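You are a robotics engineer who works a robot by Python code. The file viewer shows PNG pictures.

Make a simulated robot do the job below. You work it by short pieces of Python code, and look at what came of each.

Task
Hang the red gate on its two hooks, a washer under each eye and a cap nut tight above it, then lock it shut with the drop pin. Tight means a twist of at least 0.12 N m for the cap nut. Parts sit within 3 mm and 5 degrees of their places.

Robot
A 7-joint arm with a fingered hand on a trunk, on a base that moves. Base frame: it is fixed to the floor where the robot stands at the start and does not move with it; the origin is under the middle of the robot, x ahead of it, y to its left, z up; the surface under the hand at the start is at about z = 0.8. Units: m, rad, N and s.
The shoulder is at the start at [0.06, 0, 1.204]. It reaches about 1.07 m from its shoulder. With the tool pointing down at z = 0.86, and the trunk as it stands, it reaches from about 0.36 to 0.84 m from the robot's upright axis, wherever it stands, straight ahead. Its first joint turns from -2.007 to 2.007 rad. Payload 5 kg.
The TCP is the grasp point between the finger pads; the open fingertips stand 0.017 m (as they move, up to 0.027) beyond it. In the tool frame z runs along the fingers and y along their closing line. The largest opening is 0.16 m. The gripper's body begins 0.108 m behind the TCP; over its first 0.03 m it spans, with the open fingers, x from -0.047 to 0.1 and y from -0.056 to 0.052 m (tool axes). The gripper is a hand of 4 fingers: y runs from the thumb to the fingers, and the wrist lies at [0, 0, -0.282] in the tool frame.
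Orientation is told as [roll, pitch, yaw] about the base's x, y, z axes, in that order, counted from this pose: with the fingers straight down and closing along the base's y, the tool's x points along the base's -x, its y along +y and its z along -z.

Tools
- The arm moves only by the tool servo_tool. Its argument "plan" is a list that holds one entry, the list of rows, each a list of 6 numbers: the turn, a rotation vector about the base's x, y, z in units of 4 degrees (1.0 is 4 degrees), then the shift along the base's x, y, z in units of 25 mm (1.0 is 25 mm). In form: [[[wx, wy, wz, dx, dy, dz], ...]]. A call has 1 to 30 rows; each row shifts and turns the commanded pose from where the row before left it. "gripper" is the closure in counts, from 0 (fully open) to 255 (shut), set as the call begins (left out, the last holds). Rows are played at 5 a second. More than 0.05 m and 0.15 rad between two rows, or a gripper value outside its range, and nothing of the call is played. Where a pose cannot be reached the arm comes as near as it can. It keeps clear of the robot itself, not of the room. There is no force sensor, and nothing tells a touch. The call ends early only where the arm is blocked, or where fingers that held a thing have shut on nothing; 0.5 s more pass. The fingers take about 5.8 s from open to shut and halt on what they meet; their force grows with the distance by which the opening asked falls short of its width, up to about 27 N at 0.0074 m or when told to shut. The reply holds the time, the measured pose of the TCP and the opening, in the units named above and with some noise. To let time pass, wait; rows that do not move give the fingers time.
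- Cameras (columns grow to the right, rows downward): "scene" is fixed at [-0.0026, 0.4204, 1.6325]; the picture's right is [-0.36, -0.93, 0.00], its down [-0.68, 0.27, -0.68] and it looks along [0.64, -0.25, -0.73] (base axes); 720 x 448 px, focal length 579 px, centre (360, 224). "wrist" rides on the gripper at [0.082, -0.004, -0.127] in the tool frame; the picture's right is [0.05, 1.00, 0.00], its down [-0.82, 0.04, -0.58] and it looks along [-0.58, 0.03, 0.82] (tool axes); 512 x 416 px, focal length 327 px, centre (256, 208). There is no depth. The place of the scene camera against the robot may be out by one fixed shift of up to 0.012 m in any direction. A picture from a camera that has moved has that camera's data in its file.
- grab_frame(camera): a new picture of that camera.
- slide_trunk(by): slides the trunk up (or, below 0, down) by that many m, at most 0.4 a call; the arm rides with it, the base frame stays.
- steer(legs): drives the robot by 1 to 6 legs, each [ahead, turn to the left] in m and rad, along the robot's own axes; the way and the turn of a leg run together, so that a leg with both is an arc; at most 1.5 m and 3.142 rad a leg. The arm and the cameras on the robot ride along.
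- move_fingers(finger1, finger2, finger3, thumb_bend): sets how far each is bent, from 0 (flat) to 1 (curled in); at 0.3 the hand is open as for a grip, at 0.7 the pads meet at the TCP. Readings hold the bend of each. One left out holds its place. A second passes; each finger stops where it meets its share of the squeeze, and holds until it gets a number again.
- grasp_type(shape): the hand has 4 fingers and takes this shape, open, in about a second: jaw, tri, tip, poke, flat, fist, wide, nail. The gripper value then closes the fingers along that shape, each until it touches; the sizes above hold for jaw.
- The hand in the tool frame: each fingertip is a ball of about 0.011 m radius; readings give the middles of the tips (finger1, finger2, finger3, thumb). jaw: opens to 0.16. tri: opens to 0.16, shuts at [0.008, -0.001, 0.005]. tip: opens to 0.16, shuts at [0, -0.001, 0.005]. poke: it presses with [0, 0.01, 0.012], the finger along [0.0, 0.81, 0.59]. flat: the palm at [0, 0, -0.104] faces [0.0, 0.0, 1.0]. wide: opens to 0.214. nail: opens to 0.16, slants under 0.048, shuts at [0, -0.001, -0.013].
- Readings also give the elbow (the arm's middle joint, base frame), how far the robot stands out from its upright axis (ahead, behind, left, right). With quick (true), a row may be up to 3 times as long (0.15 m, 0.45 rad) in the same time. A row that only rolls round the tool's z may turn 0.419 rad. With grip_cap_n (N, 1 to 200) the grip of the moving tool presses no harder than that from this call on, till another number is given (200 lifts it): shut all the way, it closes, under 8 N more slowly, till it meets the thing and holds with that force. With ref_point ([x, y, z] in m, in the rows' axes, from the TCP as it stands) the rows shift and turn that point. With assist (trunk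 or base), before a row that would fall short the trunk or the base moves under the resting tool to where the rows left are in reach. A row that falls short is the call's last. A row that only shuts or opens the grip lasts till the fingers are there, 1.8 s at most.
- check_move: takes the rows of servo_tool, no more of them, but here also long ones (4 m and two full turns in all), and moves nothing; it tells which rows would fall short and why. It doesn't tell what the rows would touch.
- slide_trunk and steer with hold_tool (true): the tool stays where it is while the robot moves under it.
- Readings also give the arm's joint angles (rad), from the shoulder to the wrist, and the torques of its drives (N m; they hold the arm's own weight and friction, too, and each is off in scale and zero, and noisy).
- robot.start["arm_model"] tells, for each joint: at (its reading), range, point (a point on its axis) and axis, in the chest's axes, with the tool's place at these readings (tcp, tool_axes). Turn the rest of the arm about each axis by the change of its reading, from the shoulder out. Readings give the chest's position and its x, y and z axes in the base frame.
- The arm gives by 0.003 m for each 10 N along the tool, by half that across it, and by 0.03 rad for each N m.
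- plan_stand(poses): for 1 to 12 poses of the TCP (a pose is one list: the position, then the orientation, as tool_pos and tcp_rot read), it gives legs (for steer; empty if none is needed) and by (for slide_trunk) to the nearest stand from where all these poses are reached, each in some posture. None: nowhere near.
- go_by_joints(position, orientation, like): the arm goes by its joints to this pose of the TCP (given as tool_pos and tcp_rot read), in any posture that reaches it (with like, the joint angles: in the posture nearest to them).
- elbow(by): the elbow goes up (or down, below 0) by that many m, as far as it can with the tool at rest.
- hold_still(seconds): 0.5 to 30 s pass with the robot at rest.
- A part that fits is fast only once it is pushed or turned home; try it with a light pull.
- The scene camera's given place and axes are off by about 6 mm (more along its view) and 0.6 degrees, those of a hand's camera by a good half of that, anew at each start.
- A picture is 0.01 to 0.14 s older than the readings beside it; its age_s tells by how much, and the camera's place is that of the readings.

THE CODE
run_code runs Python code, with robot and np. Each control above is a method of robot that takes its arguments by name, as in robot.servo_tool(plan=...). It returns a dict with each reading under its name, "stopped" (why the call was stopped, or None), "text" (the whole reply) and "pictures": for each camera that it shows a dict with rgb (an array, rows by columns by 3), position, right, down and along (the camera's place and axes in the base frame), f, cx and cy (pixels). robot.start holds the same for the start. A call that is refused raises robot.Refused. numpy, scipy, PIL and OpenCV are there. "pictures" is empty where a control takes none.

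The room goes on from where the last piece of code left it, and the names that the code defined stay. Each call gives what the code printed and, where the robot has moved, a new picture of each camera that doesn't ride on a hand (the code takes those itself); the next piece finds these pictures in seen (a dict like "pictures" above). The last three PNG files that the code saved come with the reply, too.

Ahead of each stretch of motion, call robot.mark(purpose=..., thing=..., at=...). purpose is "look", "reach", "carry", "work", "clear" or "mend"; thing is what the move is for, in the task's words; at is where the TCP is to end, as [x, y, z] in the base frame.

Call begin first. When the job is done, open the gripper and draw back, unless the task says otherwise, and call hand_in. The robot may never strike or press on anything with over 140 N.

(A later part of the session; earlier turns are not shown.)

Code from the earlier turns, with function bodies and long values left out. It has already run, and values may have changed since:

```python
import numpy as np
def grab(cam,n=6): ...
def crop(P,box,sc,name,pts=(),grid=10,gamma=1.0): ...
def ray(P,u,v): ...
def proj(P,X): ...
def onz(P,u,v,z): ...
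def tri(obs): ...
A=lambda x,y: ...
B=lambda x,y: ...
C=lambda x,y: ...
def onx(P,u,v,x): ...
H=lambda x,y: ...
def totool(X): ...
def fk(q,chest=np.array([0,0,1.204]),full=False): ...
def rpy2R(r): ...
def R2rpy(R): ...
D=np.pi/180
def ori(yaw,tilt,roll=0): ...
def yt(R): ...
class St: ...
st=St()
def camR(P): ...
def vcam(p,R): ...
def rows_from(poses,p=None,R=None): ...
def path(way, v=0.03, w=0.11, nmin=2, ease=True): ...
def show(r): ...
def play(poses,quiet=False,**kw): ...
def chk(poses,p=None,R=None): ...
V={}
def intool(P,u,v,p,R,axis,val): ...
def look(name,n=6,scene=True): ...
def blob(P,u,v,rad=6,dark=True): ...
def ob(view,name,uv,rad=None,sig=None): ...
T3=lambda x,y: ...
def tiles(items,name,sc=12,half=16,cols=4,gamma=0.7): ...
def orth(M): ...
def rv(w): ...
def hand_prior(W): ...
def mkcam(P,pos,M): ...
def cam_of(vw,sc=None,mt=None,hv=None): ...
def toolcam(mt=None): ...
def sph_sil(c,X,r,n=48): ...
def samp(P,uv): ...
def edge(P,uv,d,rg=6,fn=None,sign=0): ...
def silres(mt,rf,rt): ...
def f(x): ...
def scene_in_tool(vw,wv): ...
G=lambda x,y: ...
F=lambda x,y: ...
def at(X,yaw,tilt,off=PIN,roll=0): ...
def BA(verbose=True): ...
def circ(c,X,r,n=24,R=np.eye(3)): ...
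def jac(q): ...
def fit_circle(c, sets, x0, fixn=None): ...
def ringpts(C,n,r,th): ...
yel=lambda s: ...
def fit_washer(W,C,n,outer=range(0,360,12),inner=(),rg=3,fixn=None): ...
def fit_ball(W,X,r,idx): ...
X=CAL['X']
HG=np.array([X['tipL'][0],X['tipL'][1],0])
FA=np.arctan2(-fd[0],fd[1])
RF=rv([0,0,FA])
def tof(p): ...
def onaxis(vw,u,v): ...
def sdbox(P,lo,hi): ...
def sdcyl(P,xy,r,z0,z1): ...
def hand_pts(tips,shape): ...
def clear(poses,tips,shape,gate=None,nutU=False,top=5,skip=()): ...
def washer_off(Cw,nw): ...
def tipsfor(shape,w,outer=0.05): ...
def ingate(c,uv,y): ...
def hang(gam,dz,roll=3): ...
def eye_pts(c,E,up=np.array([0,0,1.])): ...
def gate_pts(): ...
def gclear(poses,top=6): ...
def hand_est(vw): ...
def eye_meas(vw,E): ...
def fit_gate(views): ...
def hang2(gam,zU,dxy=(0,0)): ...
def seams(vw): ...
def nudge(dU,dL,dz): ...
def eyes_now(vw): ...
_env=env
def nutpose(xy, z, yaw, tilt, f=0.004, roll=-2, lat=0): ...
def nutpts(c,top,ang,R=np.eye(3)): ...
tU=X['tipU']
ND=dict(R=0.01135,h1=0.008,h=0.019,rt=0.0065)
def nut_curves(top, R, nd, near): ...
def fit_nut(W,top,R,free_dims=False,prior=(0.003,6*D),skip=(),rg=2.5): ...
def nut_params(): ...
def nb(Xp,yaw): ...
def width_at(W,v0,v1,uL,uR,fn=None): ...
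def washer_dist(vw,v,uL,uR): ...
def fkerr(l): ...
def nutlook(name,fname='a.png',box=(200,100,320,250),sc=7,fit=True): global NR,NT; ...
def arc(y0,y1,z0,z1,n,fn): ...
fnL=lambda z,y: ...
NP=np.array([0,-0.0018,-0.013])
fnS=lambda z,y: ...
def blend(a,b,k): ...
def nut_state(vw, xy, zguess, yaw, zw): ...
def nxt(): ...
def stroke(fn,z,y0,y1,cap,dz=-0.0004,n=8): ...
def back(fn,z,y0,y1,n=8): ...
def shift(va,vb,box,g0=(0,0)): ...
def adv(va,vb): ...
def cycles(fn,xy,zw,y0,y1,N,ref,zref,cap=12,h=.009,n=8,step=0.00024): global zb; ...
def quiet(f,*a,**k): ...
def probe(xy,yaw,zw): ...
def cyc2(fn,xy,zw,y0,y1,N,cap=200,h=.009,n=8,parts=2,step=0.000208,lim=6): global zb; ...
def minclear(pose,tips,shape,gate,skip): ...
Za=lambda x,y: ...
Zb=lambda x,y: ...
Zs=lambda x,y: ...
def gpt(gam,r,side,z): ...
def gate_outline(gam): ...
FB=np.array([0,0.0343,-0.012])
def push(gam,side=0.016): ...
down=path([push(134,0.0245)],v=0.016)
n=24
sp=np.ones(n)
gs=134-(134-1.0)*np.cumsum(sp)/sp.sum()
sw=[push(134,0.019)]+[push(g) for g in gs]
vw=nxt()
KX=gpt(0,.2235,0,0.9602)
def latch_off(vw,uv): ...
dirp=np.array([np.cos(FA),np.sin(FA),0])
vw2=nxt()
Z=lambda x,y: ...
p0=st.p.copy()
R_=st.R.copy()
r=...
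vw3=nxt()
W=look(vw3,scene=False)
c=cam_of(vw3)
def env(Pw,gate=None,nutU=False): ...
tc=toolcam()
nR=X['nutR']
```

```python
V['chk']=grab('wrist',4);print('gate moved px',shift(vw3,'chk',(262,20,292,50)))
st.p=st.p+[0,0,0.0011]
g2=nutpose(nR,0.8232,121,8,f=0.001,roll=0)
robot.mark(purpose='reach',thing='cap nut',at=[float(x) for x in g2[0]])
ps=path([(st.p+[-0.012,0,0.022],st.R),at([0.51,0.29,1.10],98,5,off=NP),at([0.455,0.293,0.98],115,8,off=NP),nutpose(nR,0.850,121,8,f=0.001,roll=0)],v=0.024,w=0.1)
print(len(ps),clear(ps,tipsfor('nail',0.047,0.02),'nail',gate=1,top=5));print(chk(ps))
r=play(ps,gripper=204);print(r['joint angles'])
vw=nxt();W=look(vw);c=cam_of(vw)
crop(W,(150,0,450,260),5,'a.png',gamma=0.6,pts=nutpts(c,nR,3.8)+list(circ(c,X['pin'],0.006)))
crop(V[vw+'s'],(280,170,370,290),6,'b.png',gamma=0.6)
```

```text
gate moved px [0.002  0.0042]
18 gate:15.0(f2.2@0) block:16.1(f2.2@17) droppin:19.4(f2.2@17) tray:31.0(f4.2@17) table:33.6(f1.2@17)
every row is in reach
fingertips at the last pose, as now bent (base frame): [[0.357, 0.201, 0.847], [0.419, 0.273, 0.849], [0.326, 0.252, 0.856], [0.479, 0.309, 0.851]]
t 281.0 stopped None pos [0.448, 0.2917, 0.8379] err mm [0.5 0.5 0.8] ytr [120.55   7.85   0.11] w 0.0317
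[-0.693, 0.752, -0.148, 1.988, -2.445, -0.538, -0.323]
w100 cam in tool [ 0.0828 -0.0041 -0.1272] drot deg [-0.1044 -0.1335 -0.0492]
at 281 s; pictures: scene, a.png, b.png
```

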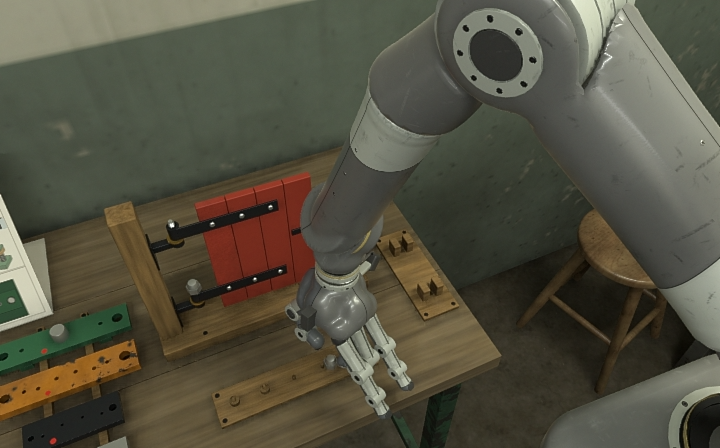

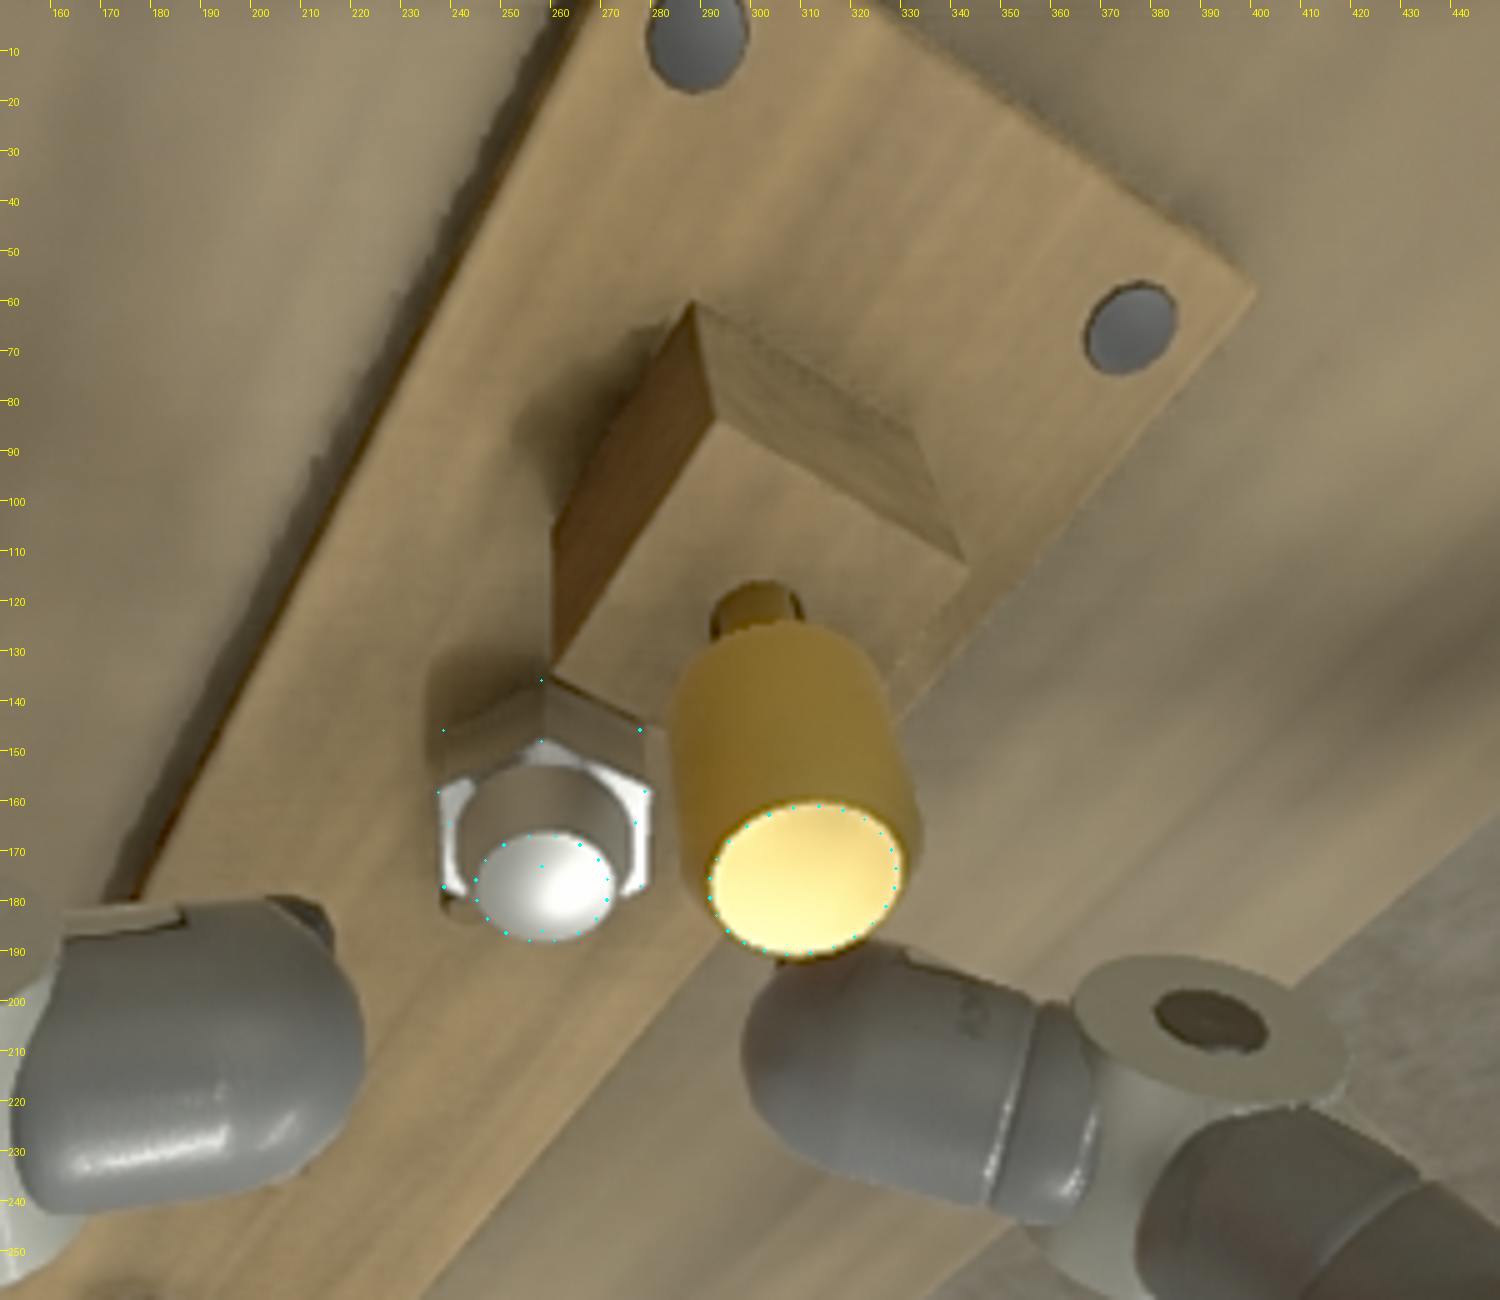

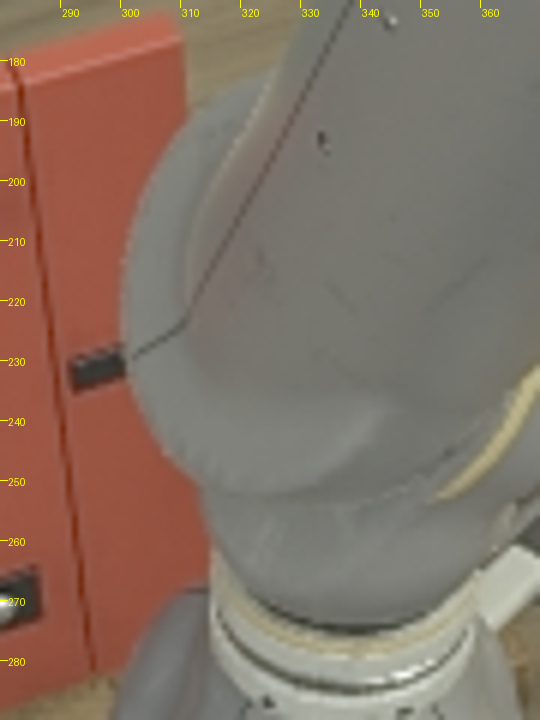

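```python
Z=lambda x,y:(150+x/5,y/5)
ob(vw,'nutR',Z(546,887),sig=0.3);ob(vw,'pin',Z(807,879),sig=0.3);ob(vw,'tr_nr',Z(1131,328),sig=0.3);ob(vw,'tr_fr',Z(697,37),sig=0.5)
g2=nutpose(nR,0.8235,121.5,8,f=0.0013,roll=0)
r=play(path([g2],v=0.008))
r=play([g2]*7,gripper=255,grip_cap_n=4)
v1=nxt();look(v1,n=4,scene=False);p,R=cam_of(v1)['H'];NT=R.T@(nR-p);NR=R.T@rv([0,0,123*D]);print(r['fingertips'],NT)
robot.mark(purpose='carry',thing='cap nut',at=[float(x) for x in nutpose(tU,1.074,136,8)[0]])
r=play(path([(st.p+[0,0,0.010],st.R)],v=0.006))
v2=nxt();W=look(v2,scene=False);print(r['fingertips'])
tiles([(v,(256,198),40,nutpts(tc,NT,0,NR)) for v in(v1,v2)],'a.png',sc=9,half=40,cols=2,gamma=0.55)
```

```text
t 282.5 stopped None pos [0.447, 0.2921, 0.8095] err mm [-0.7  1.2 -1.1] ytr [121.01   7.85   0.11] w 0.0317
t 284.8 stopped None pos [0.4469, 0.292, 0.8099] err mm [-0.8  1.1 -0.7] ytr [121.41   7.96   0.29] w 0.0138
w101 cam in tool [ 0.0832 -0.0029 -0.1286] drot deg [-0.0357  0.1126 -0.0593]
[[0.0306, 0.1068, -0.0023], [-0.0008, 0.0169, -0.0121], [-0.0294, 0.1078, -0.0019], [0.0003, -0.022, -0.0146]] [-0.0013 -0.0023 -0.0162]
t 286.1 stopped None pos [0.4496, 0.2913, 0.8204] err mm [ 1.9  0.4 -0.2] ytr [121.52   7.91   0.06] w 0.0118
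w102 cam in tool [ 0.0809 -0.0025 -0.1293] drot deg [-0.0927 -0.0088  0.0023]
[[0.0303, 0.1049, -0.0017], [0.0, 0.0152, -0.0124], [-0.0303, 0.105, -0.0006], [0.0, -0.0198, -0.0138]]
at 286 s; pictures: scene, a.png
```

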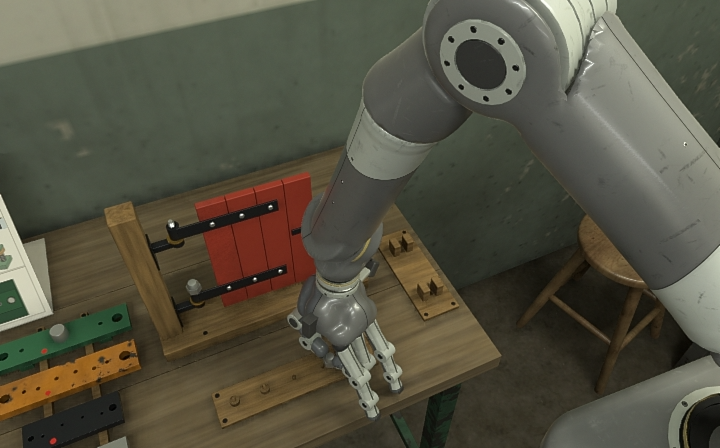

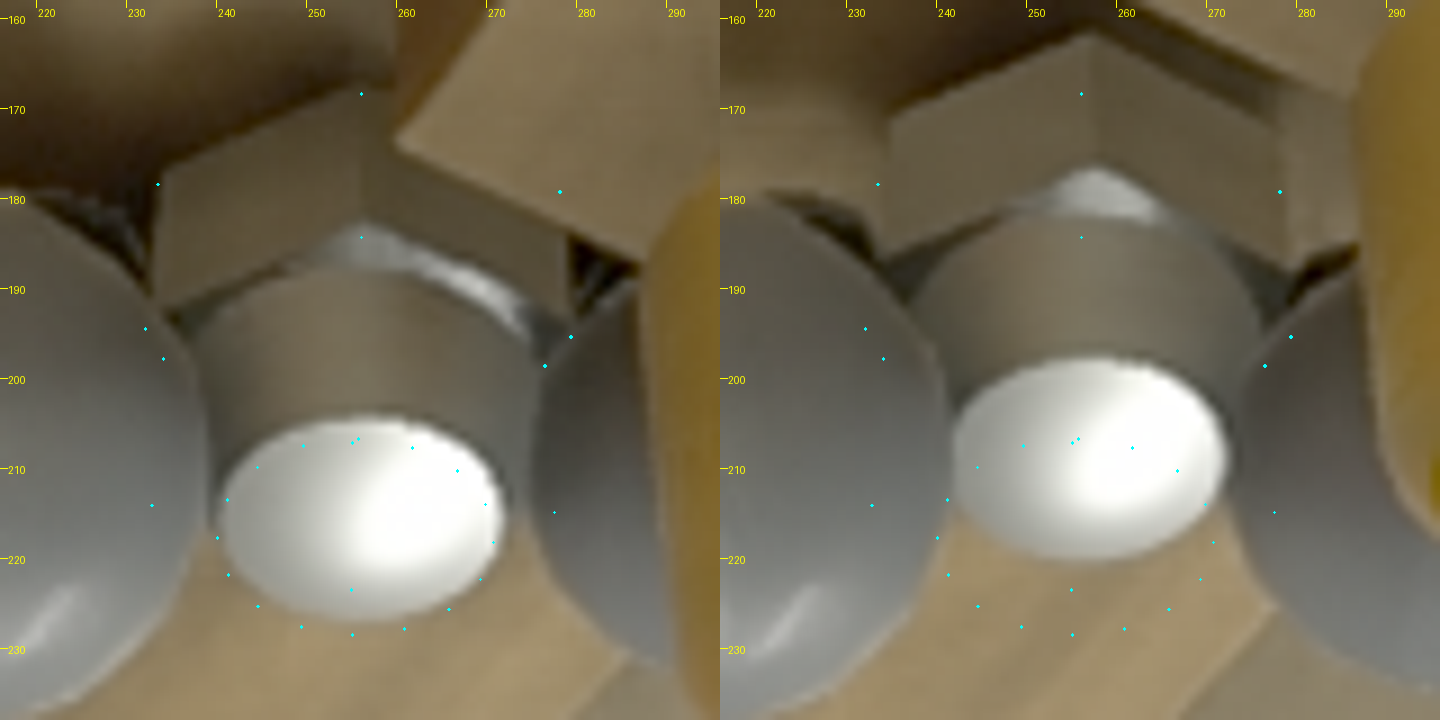

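```python
r=play(path([(st.p+[0,0.004,0.022],st.R)],v=0.008))
v3=nxt();W=look(v3,scene=False);print('nut moved',shift(v2,v3,(244,190,270,218)))
o,d=ray(tc,256.9,209);NT=o+d*(-0.0002-o[0])/d[0];print(NT)
NT,NR,e,_=fit_nut(W,NT,NR,prior=(0.0015,6*D))
tiles([(v3,(256,192),40,e),(v3,(256,192),40,nutpts(tc,NT,0,NR))],'a.png',sc=8,half=40,cols=2,gamma=0.55)
NB,ntilt,nroll=nut_params();tU=X['tipU'];tL=X['tipL']
b0=st.p+st.R@NB
ps=path([nb(b0+[0.003,0.012,0.045],121),nb([0.485,0.37,1.04],118),nb([0.565,0.445,1.097],120),nb(tU+[0,0,0.022],130)],v=0.022,w=0.08)
print(len(ps),clear(ps,W['tips'],'nail',gate=1.1,top=5));print(chk(ps+[nb(tU+[0,0,-0.003],135)]))
for y in(48,52,56,130,135,140): print(y,clear([nb(tU+[0,0,dz],y) for dz in(0.01,-0.004)],W['tips'],'nail',gate=1.1,top=3,skip=('pinU','eyeU')))
```

```text
t 287.3 stopped None pos [0.4473, 0.2955, 0.8423] err mm [-0.4  0.6 -0.3] ytr [121.52   7.91   0.06] w 0.0117
w103 cam in tool [ 0.0817 -0.0037 -0.1283] drot deg [-0.0256  0.0405 -0.0751]
nut moved [ 0.132  -0.0303]
[-0.0002 -0.0018 -0.0113]
nut top in tool [-0.0001 -0.0019 -0.0117] axis [-0.1137  0.0248 -0.9932] tilt 6.5 roll 1.4 bottom [ 0.0021 -0.0024  0.0072] rms 0.16 
20 post:6.4(f4.kn@19) droppin:17.4(f2.2@0) block:25.6(f2.2@0) gate:25.8(f2.2@19) pinU:31.7(f4.2@19)
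every row is in reach
fingertips at the last pose, as now bent (base frame): [[0.544, 0.369, 1.063], [0.588, 0.453, 1.076], [0.502, 0.411, 1.07], [0.613, 0.478, 1.077]]
48 post:1.9(f2.kn@0) gate:6.0(f4.kn@1) strap:18.6(f2.2@1)
52 post:4.5(f2.kn@0) gate:8.2(f4.kn@1) strap:18.3(f2.2@1)
56 post:7.4(f2.kn@0) gate:10.5(f4.kn@1) strap:18.1(f2.2@1)
130 post:6.0(f4.kn@0) gate:11.3(f2.kn@1) strap:16.2(f2.2@1)
135 post:2.6(f4.kn@0) gate:8.5(f2.kn@1) strap:16.2(f2.2@1)
140 post:-0.7(f4.kn@0) gate:6.0(f2.kn@1) strap:16.1(f2.2@1)
at 287 s; pictures: scene, a.png
```

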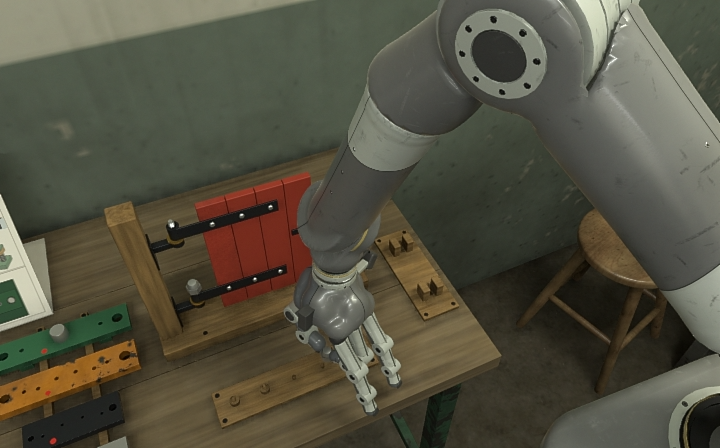

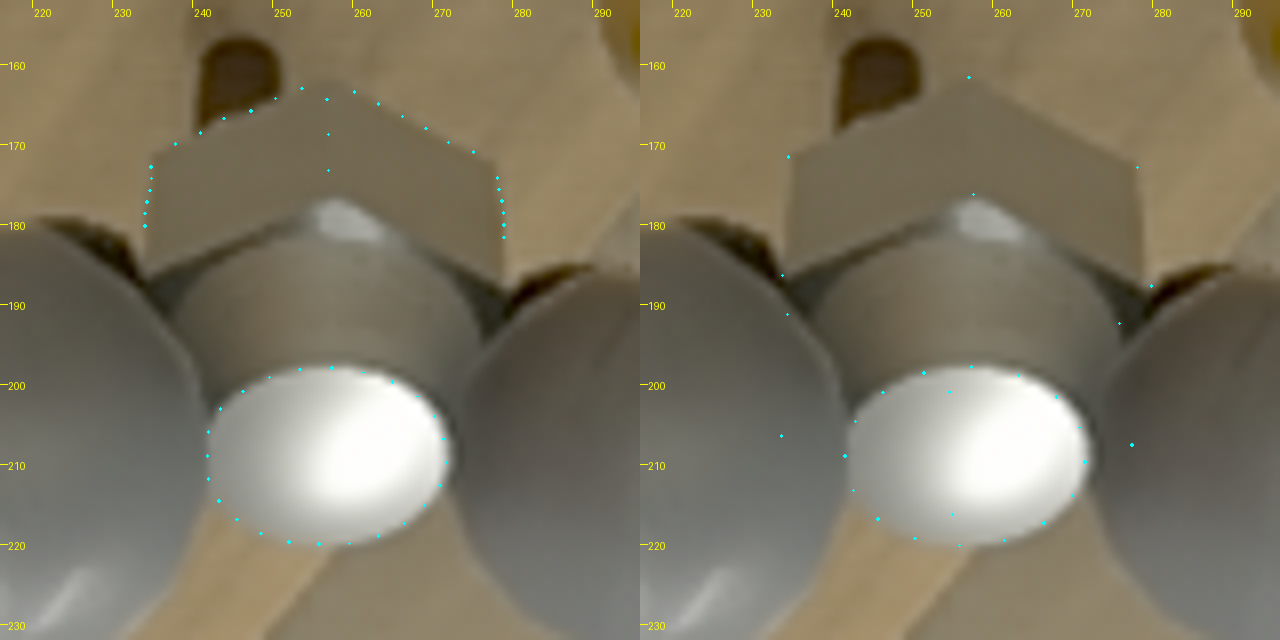

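```python
r=play(ps);print(r['joint angles'],r['elbow'],fkerr(st.log[-1]))
vw=nxt();W=look(vw);c=cam_of(vw);print('nut moved',shift(v3,vw,(244,190,270,218)))
def cmdcam(vw):
    pc,Rc=V[vw]['cmd'];Rh=cam_of(vw)['H'][1];return mkcam(tc,pc+Rh@tc['position'],Rh@camR(tc))
cc=cmdcam(vw)
crop(W,(180,20,340,230),7,'a.png',gamma=0.55,pts=list(circ(cc,tU,0.0032,10))+list(circ(cc,[tU[0],tU[1],1.0265],0.012))+[proj(cc,X[k]) for k in('bs_nl','bs_fl','base_nl')]+[proj(tc,NB)])
```

```text
t 291.6 stopped None pos [0.5978, 0.4652, 1.0864] err mm [ 0.5  1.7 -2.2] ytr [129.83   6.82   1.38] w 0.0117
[-0.773, 0.899, -0.234, 0.909, -2.335, -1.663, 0.367] [0.3019, 0.2221, 1.4157] [-0.8  3.2 -0.4]
w104 cam in tool [ 0.0814 -0.0037 -0.1283] drot deg [ 0.0743  0.0609 -0.0045]
nut moved [0.8928 0.689 ]
at 292 s; pictures: scene, a.png
```

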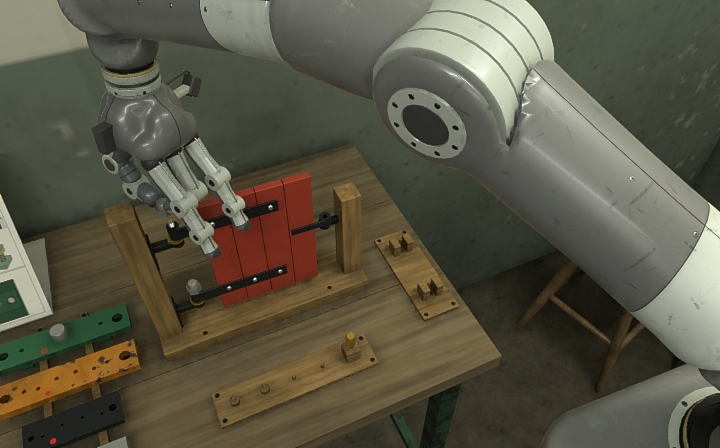

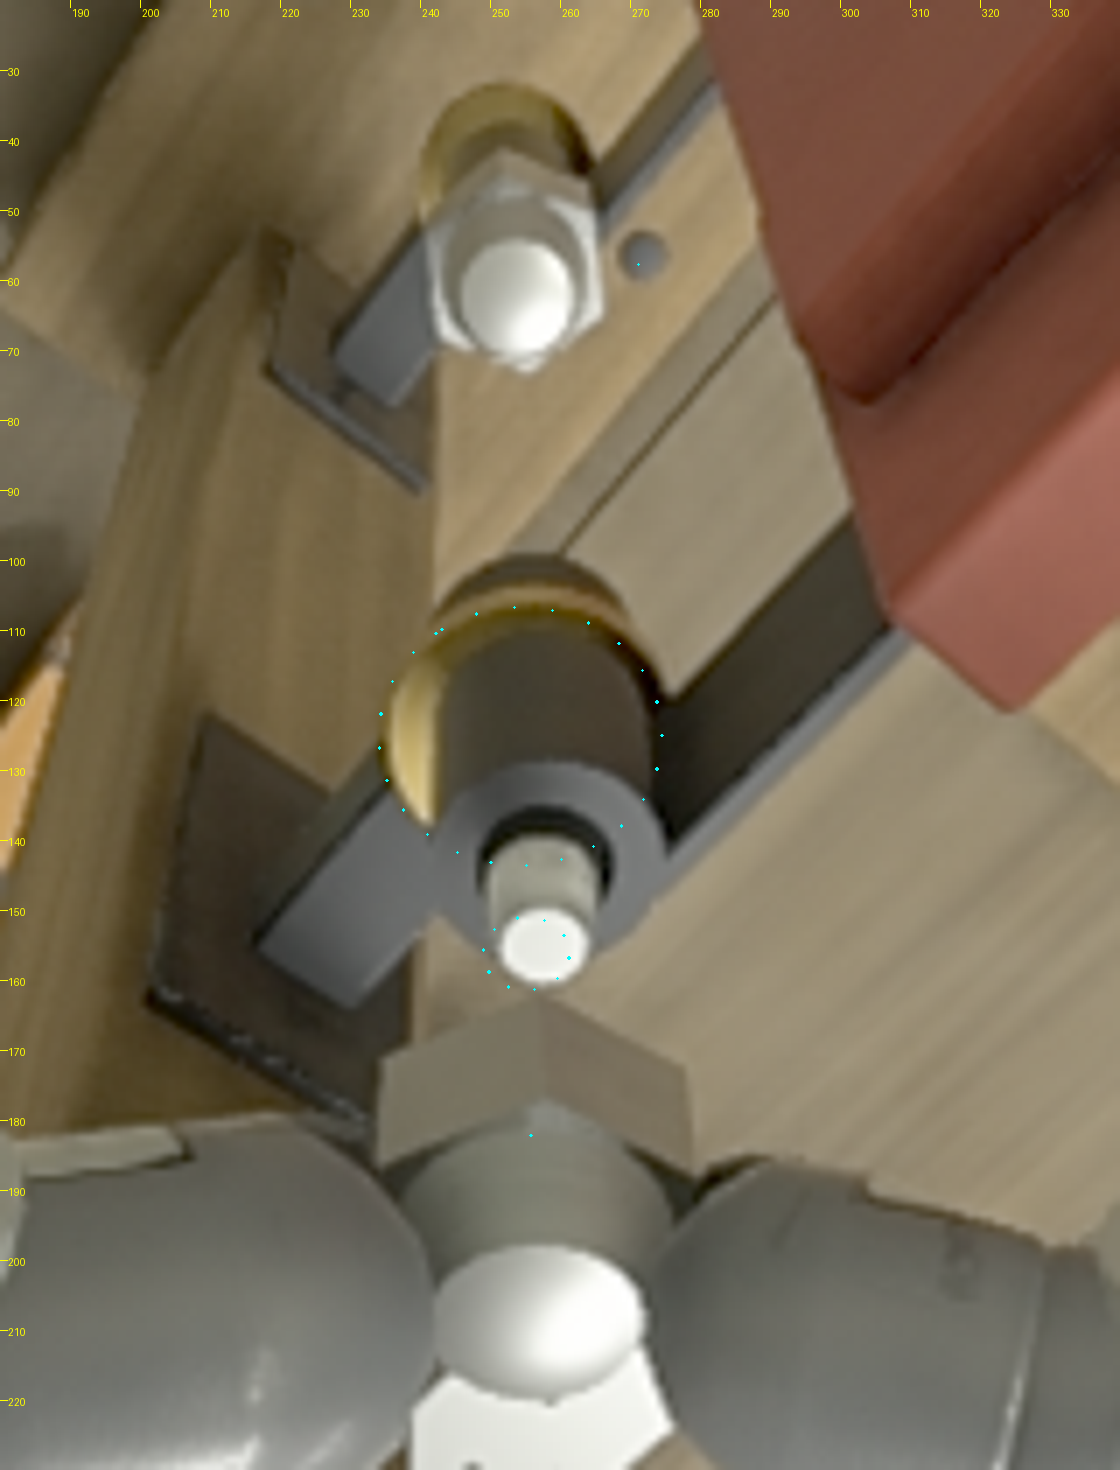

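```python
Z=lambda x,y:(180+x/7,20+y/7)
ob(vw,'tipU',Z(544,945),sig=0.2);ob(vw,'bs_nl',Z(643,256),sig=0.25)
BA(['tipU','tipL','pin']);tc=toolcam();tU=X['tipU'];HG[:2]=tU[:2]
NT,NR,e,_=fit_nut(W,NT,NR,prior=(0.0005,3*D));NB,ntilt,nroll=nut_params()
p,R=cam_of(vw)['H'];bias=(p+R@NB)-(st.p+st.R@NB);print('bias',bias*1e3)
st.p=st.p+bias
r=play(path([nb(tU+[0,0,0.008],132),nb(tU+[0,0,0.002],132),nb(tU+[0,0,-0.003],132)],v=0.005));print(r['joint torques'])
v1=nxt();W=look(v1,scene=False);cc=cmdcam(v1)
t_,R_,e,_=fit_nut(W,NT,NR,prior=(0.001,3*D))
crop(W,(200,100,320,240),8,'a.png',gamma=0.55,pts=list(circ(cc,[tU[0],tU[1],1.0265],0.012))+nutpts(tc,NT,0,NR))
```

```text
cost 46.9 n 201 scene [ 2.8  -8.54  9.04  0.16  0.27  0.42] mount [-1.13 -2.31  2.2  -0.03  0.12  0.1 ]
w36 [ 0.05 -0.41  0.31  0.15 -0.08 -0.06] hand-cmd mm [ 1.2 -0.8  0.8]
w4 [-0.33 -0.1  -0.17 -0.03  0.03 -0.  ] hand-cmd mm [-0.6 -1.4  3.3]
w41 [ 0.55 -0.23 -0.46 -0.   -0.   -0.  ] hand-cmd mm [-0.3 -0.7  0.1]
w7 [ 0.51 -0.38 -0.39 -0.14 -0.02 -0.04] hand-cmd mm [ 0.1 -0.1  0.9]
w97 [-0.38 -0.04  0.32  0.01  0.03  0.03] hand-cmd mm [0.  0.8 1.6]
w98 [-0.2   0.1  -0.    0.01  0.01  0.01] hand-cmd mm [ 0.3 -0.1  1.9]
pin [0.4532 0.2559 0.8663] [0.4 0.4 0.7] s0:0.2 w0:0.4 w1:0.1 w100:0.0
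tipL [0.5998 0.4639 0.9089] [0.4 0.5 0.5] s0:0.1 w1:0.6 w2:0.2 w3:0.0 w15:0.1 w19:0.0 w22:0.5 w41:0.1
tipU [0.5999 0.4638 1.0592] [0.4 0.5 0.4] s0:0.2 w1:0.2 w2:0.1 w22:0.2 w104:0.0
nut top in tool [-0.     -0.002  -0.0119] axis [-0.113   0.0283 -0.9932] tilt 6.5 roll 1.6 bottom [ 0.0021 -0.0025  0.0071] rms 0.20 
bias [-0.1571  1.9863 -1.4561]
t 293.3 stopped None pos [0.596, 0.4621, 1.0653] err mm [-1.3 -1.2  1.8] ytr [131.38   6.47   1.72] w 0.0118
[-1.73, -31.3, -2.76, -10.68, 0.03, -0.36, 0.18]
w105 cam in tool [ 0.0822 -0.0039 -0.1281] drot deg [-0.0644 -0.0283 -0.2209]
nut top in tool [ 0.0005 -0.0018 -0.0126] axis [-0.1014  0.0525 -0.9935] tilt 5.8 roll 3.0 bottom [ 0.0025 -0.0028  0.0064] rms 0.23
at 293 s; pictures: scene, a.png
```

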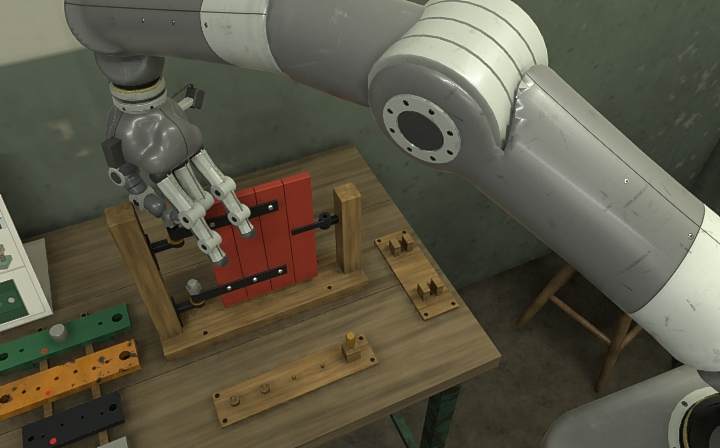

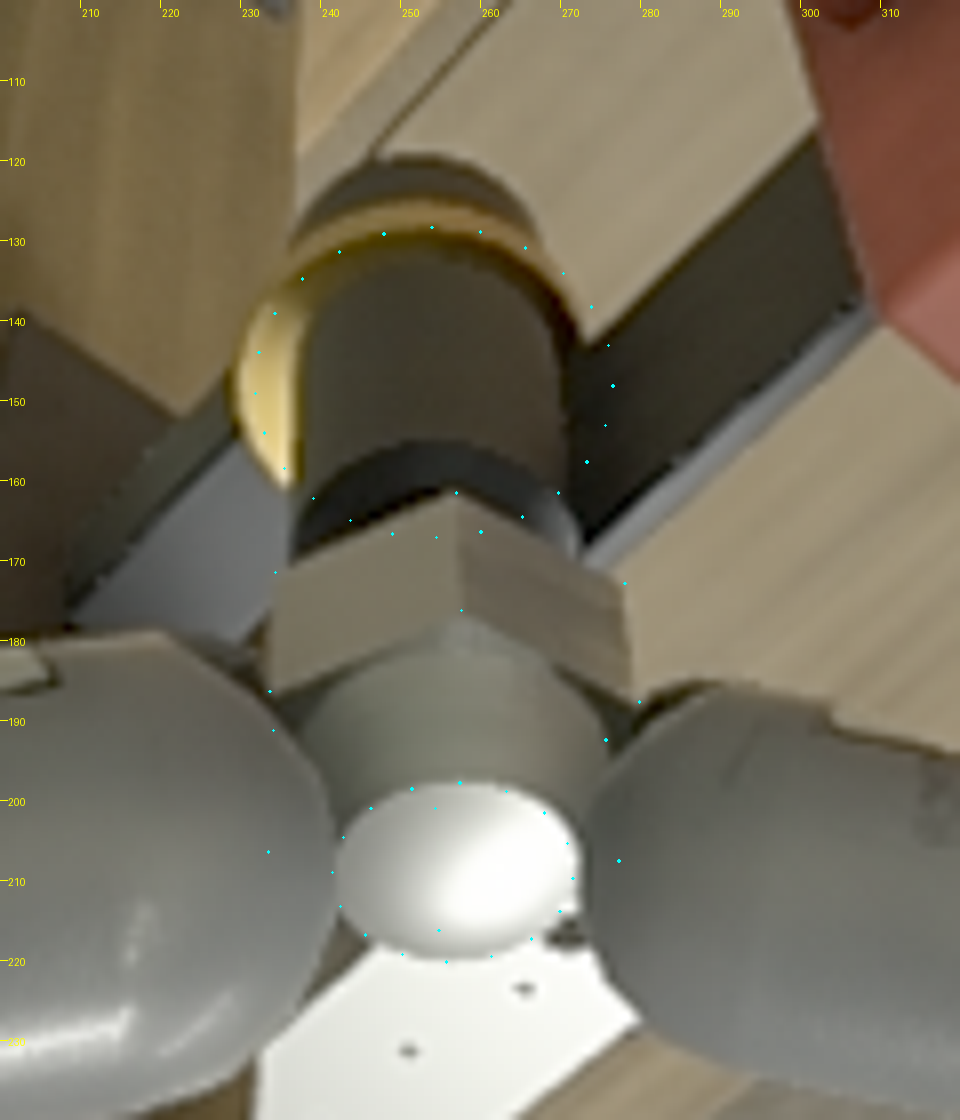

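```python
import inspect
print(ND)
v=nxt();W=look(v,n=8,scene=True)
crop(W,(196,150,326,270),8,'a.png',gamma=0.6)
from PIL import Image
Image.fromarray(np.clip(W['rgb'],0,255).astype(np.uint8)).resize((1024,832),Image.BICUBIC).save('b.png')
Image.fromarray(np.clip(V[v+'s']['rgb'],0,255).astype(np.uint8)).resize((1440,896),Image.BICUBIC).save('c.png')
print(st.last['text'])
```

```text
{'R': np.float64(0.01151825277269826), 'h1': 0.008, 'h': np.float64(0.019111858434016124), 'rt': np.float64(0.00640751740960737)}
w106 cam in tool [ 0.0822 -0.0039 -0.1281] drot deg [-0.0644 -0.0283 -0.2209]
t: 293.3
tool_pos: [0.596, 0.4621, 1.0653]
tcp_rot: [0.03, -0.113, 2.293]
grip_width: 0.0118
shape: nail
bend: [0.19, 0.73, 0.18, 0.56]
fingertips: [[0.0303, 0.1049, -0.0017], [0.0, 0.0152, -0.0124], [-0.0303, 0.105, -0.0006], [0.0, -0.0198, -0.0138]]
joint angles: [-0.777, 0.913, -0.241, 0.939, -2.349, -1.621, 0.307]
joint torques: [-1.73, -31.3, -2.76, -10.68, 0.03, -0.36, 0.18]
elbow: [0.3042, 0.2256, 1.41]
joints allow a turn about the tool's z of: [2.793, -3.491]
trunk travel left (down, up): [-0.813, 0.177]
robot x, y, heading: [0.0012, -0.0016, 0.005]
stands out: [0.693, 0.302, 0.529, 0.345]
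chest position: [-0.0003, 0.0014, 1.2051]
chest axes: [[1.0, 0.0, -0.0001], [0.0, 1.0, -0.0003], [0.0001, 0.0003, 1.0]]
at 293 s; pictures: a.png, b.png, c.png
```

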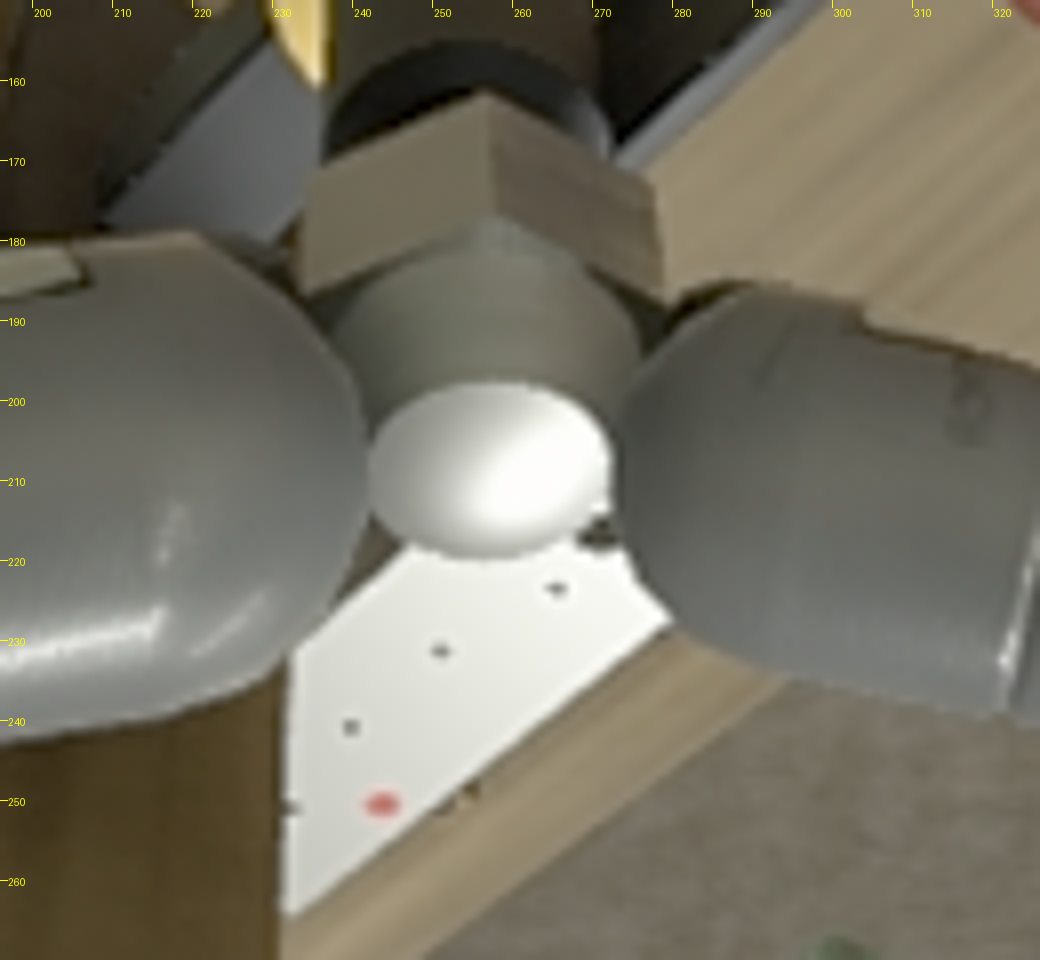

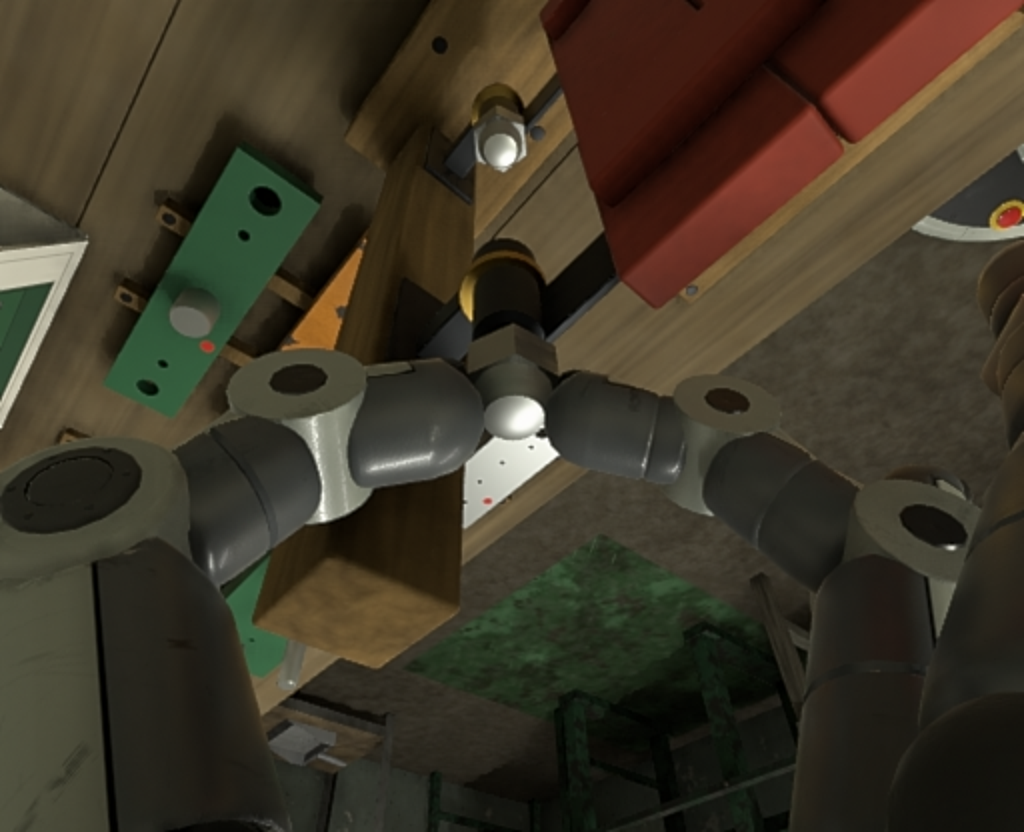

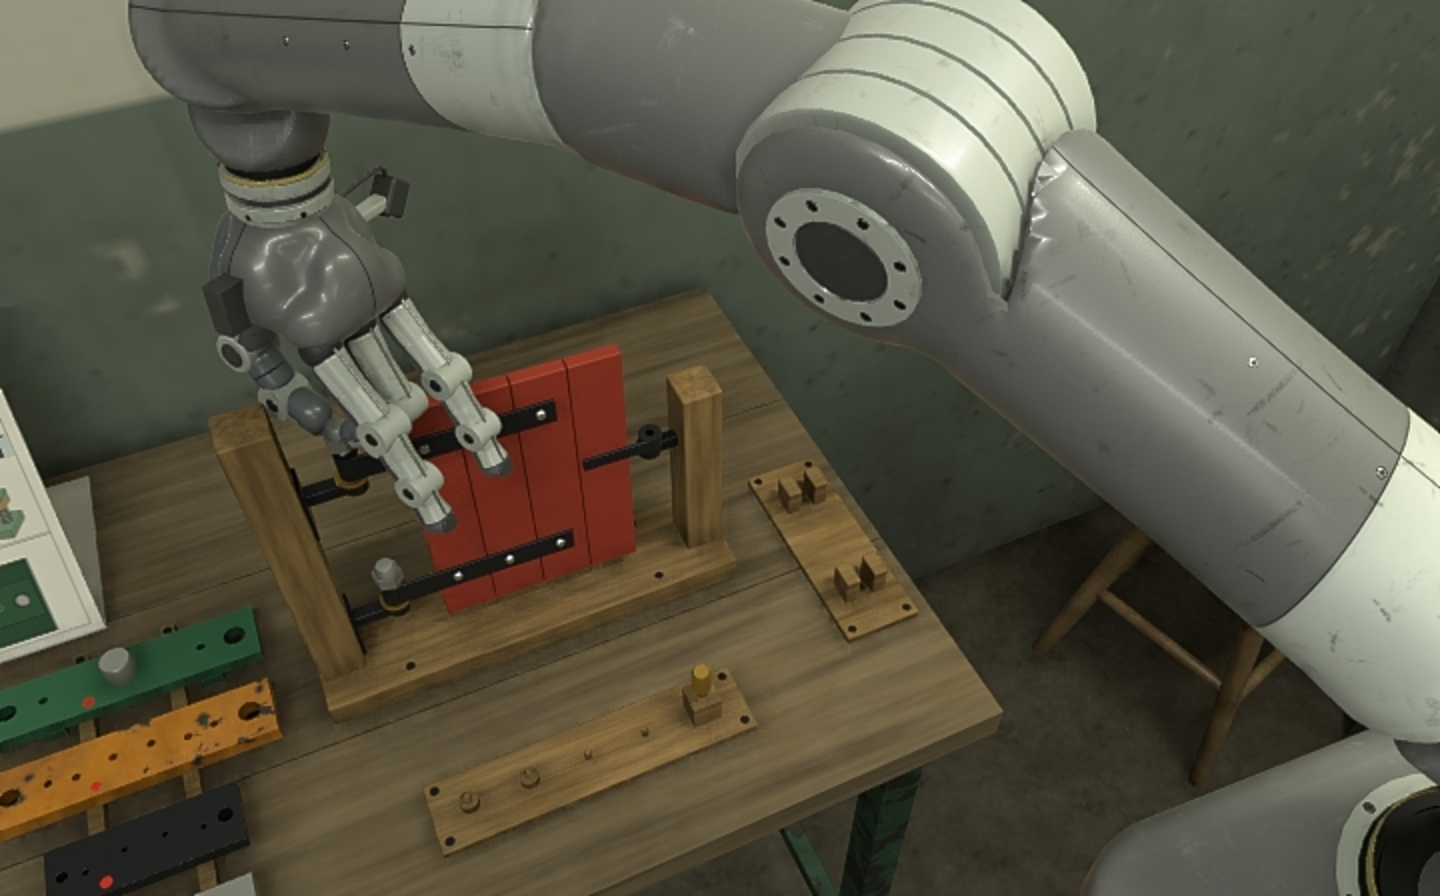

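```python
W=V['w106']
cc=cmdcam('w106');c2=cam_of('w106')
pts=list(circ(cc,np.r_[tU[:2],1.0485],0.009,32))+list(circ(cc,np.r_[tU[:2],1.0265],0.012,32))+list(circ(cc,np.r_[tU[:2],1.0235],0.012,32))+list(circ(cc,np.r_[HG[:2],0.9191],0.0064,24))
crop(W,(206,30,306,230),6,'a.png',pts=pts,gamma=0.5)
crop(W,(206,30,306,230),6,'b.png',gamma=0.5)
t,Rn,e,_=fit_nut(W,NT,NR)
pc,Rc=W['cmd'];Rh=c2['H'][1]
print('nut bottom by cmd',pc+Rh@(t-Rn[:,2]*ND['h']),'by reading',c2['H'][0]+Rh@(t-Rn[:,2]*ND['h']),'axis',Rh@Rn[:,2])
print(fkerr(st.log[-1]))
```

```text
nut top in tool [ 0.0005 -0.0018 -0.0127] axis [-0.1008  0.0528 -0.9935] tilt 5.8 roll 3.0 bottom [ 0.0025 -0.0028  0.0063] rms 0.22 
nut bottom by cmd [0.6004 0.4637 1.0568] by reading [0.5991 0.4622 1.0589] axis [-0.0088 -0.0242  0.9997]
[-1.  -0.3  3.6]
at 293 s; pictures: a.png, b.png
```

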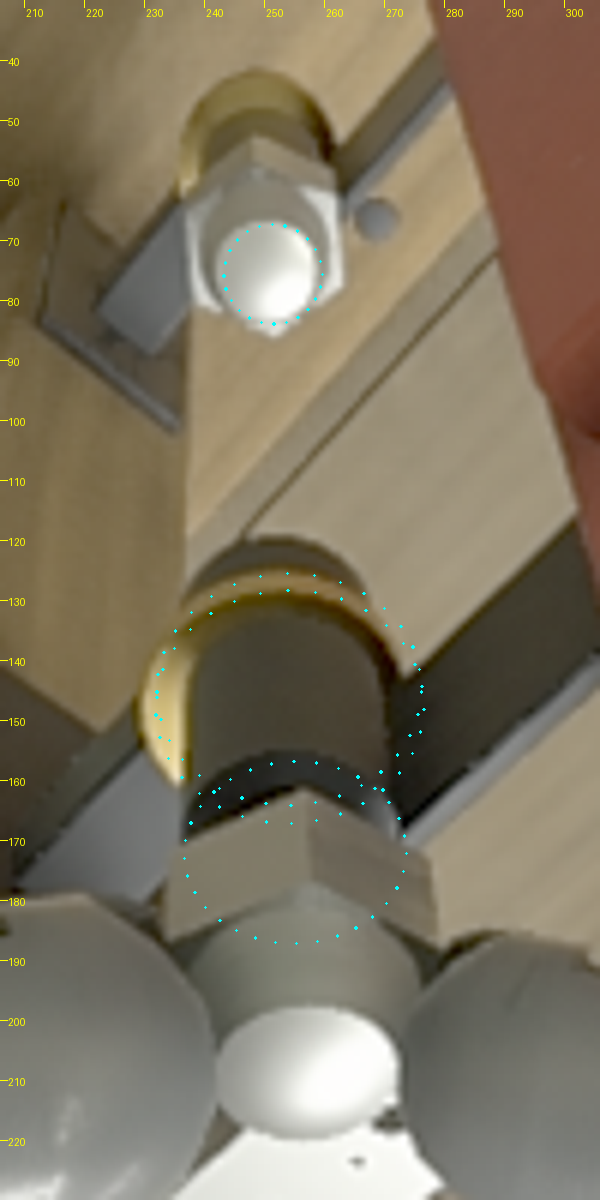

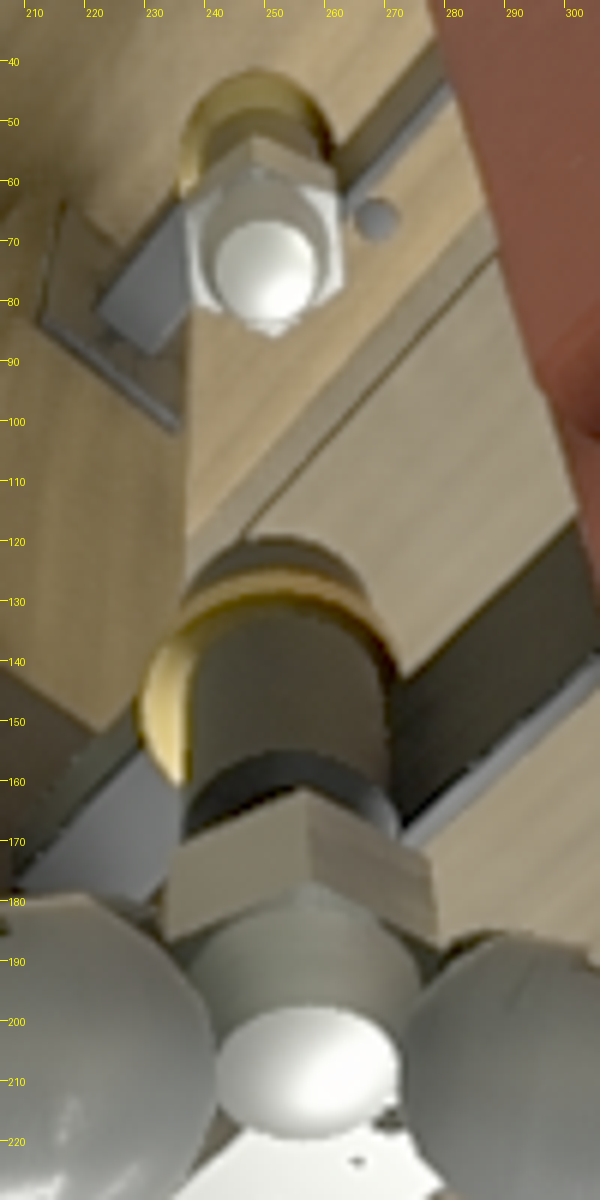

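```python
p0=st.p.copy();R_=st.R.copy()
robot.mark(purpose='carry',thing='cap nut',at=list(map(float,p0+[0.0007,0.001,-0.003])))
play([(p0+[0.0007,0.001,-0.0003],R_),(p0+[0.0007,0.001,-0.0017],R_),(p0+[0.0007,0.001,-0.003],R_)])
v=nxt();W=look(v,n=8,scene=False)
def ovl(v):
    W=V[v];cc=cmdcam(v);c2=cam_of(v)
    pts=list(circ(cc,np.r_[tU[:2],1.0485],0.009,32))+list(circ(cc,np.r_[tU[:2],1.0265],0.012,32))+list(circ(cc,np.r_[tU[:2],1.0235],0.012,32))+list(circ(cc,np.r_[HG[:2],0.9191],0.0064,24))
    crop(W,(206,30,306,230),6,'a.png',pts=pts,gamma=0.5)
    t,Rn,e,_=fit_nut(W,NT,NR)
    pc,Rc=W['cmd'];Rh=c2['H'][1]
    print('nut bottom by cmd',pc+Rh@(t-Rn[:,2]*ND['h']),'by reading',c2['H'][0]+Rh@(t-Rn[:,2]*ND['h']),'axis',Rh@Rn[:,2])
    print(fkerr(st.log[-1]),st.last['joint torques'],st.last['fingertips'])
ovl(v)
print(shift('w106',v,(228,118,274,160)),shift('w106',v,(236,40,264,88)),shift('w106',v,(238,168,276,220)))
```

```text
t 294.0 stopped None pos [0.598, 0.462, 1.0642] err mm [ 0.  -2.3  3.7] ytr [131.38   6.47   1.72] w 0.0118
w107 cam in tool [ 0.0814 -0.004  -0.1272] drot deg [-0.0829 -0.0741 -0.2613]
nut top in tool [-0.0001 -0.002  -0.0114] axis [-0.1023  0.0434 -0.9938] tilt 5.9 roll 2.5 bottom [ 0.0018 -0.0028  0.0075] rms 0.22 
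nut bottom by cmd [0.6005 0.4653 1.0527] by reading [0.6003 0.463  1.0563] axis [-0.0024 -0.0171  0.9999]
[-0.9 -0.5  4.4] [-1.3, -30.65, -2.35, -11.4, 0.2, 0.01, 0.23] [[0.0303, 0.1049, -0.0017], [0.0, 0.0152, -0.0124], [-0.0303, 0.105, -0.0006], [0.0, -0.0198, -0.0138]]
[1.6554 2.281 ] [1.1273 1.3916] [-0.3241 -0.1736]
at 294 s; pictures: scene, a.png
```

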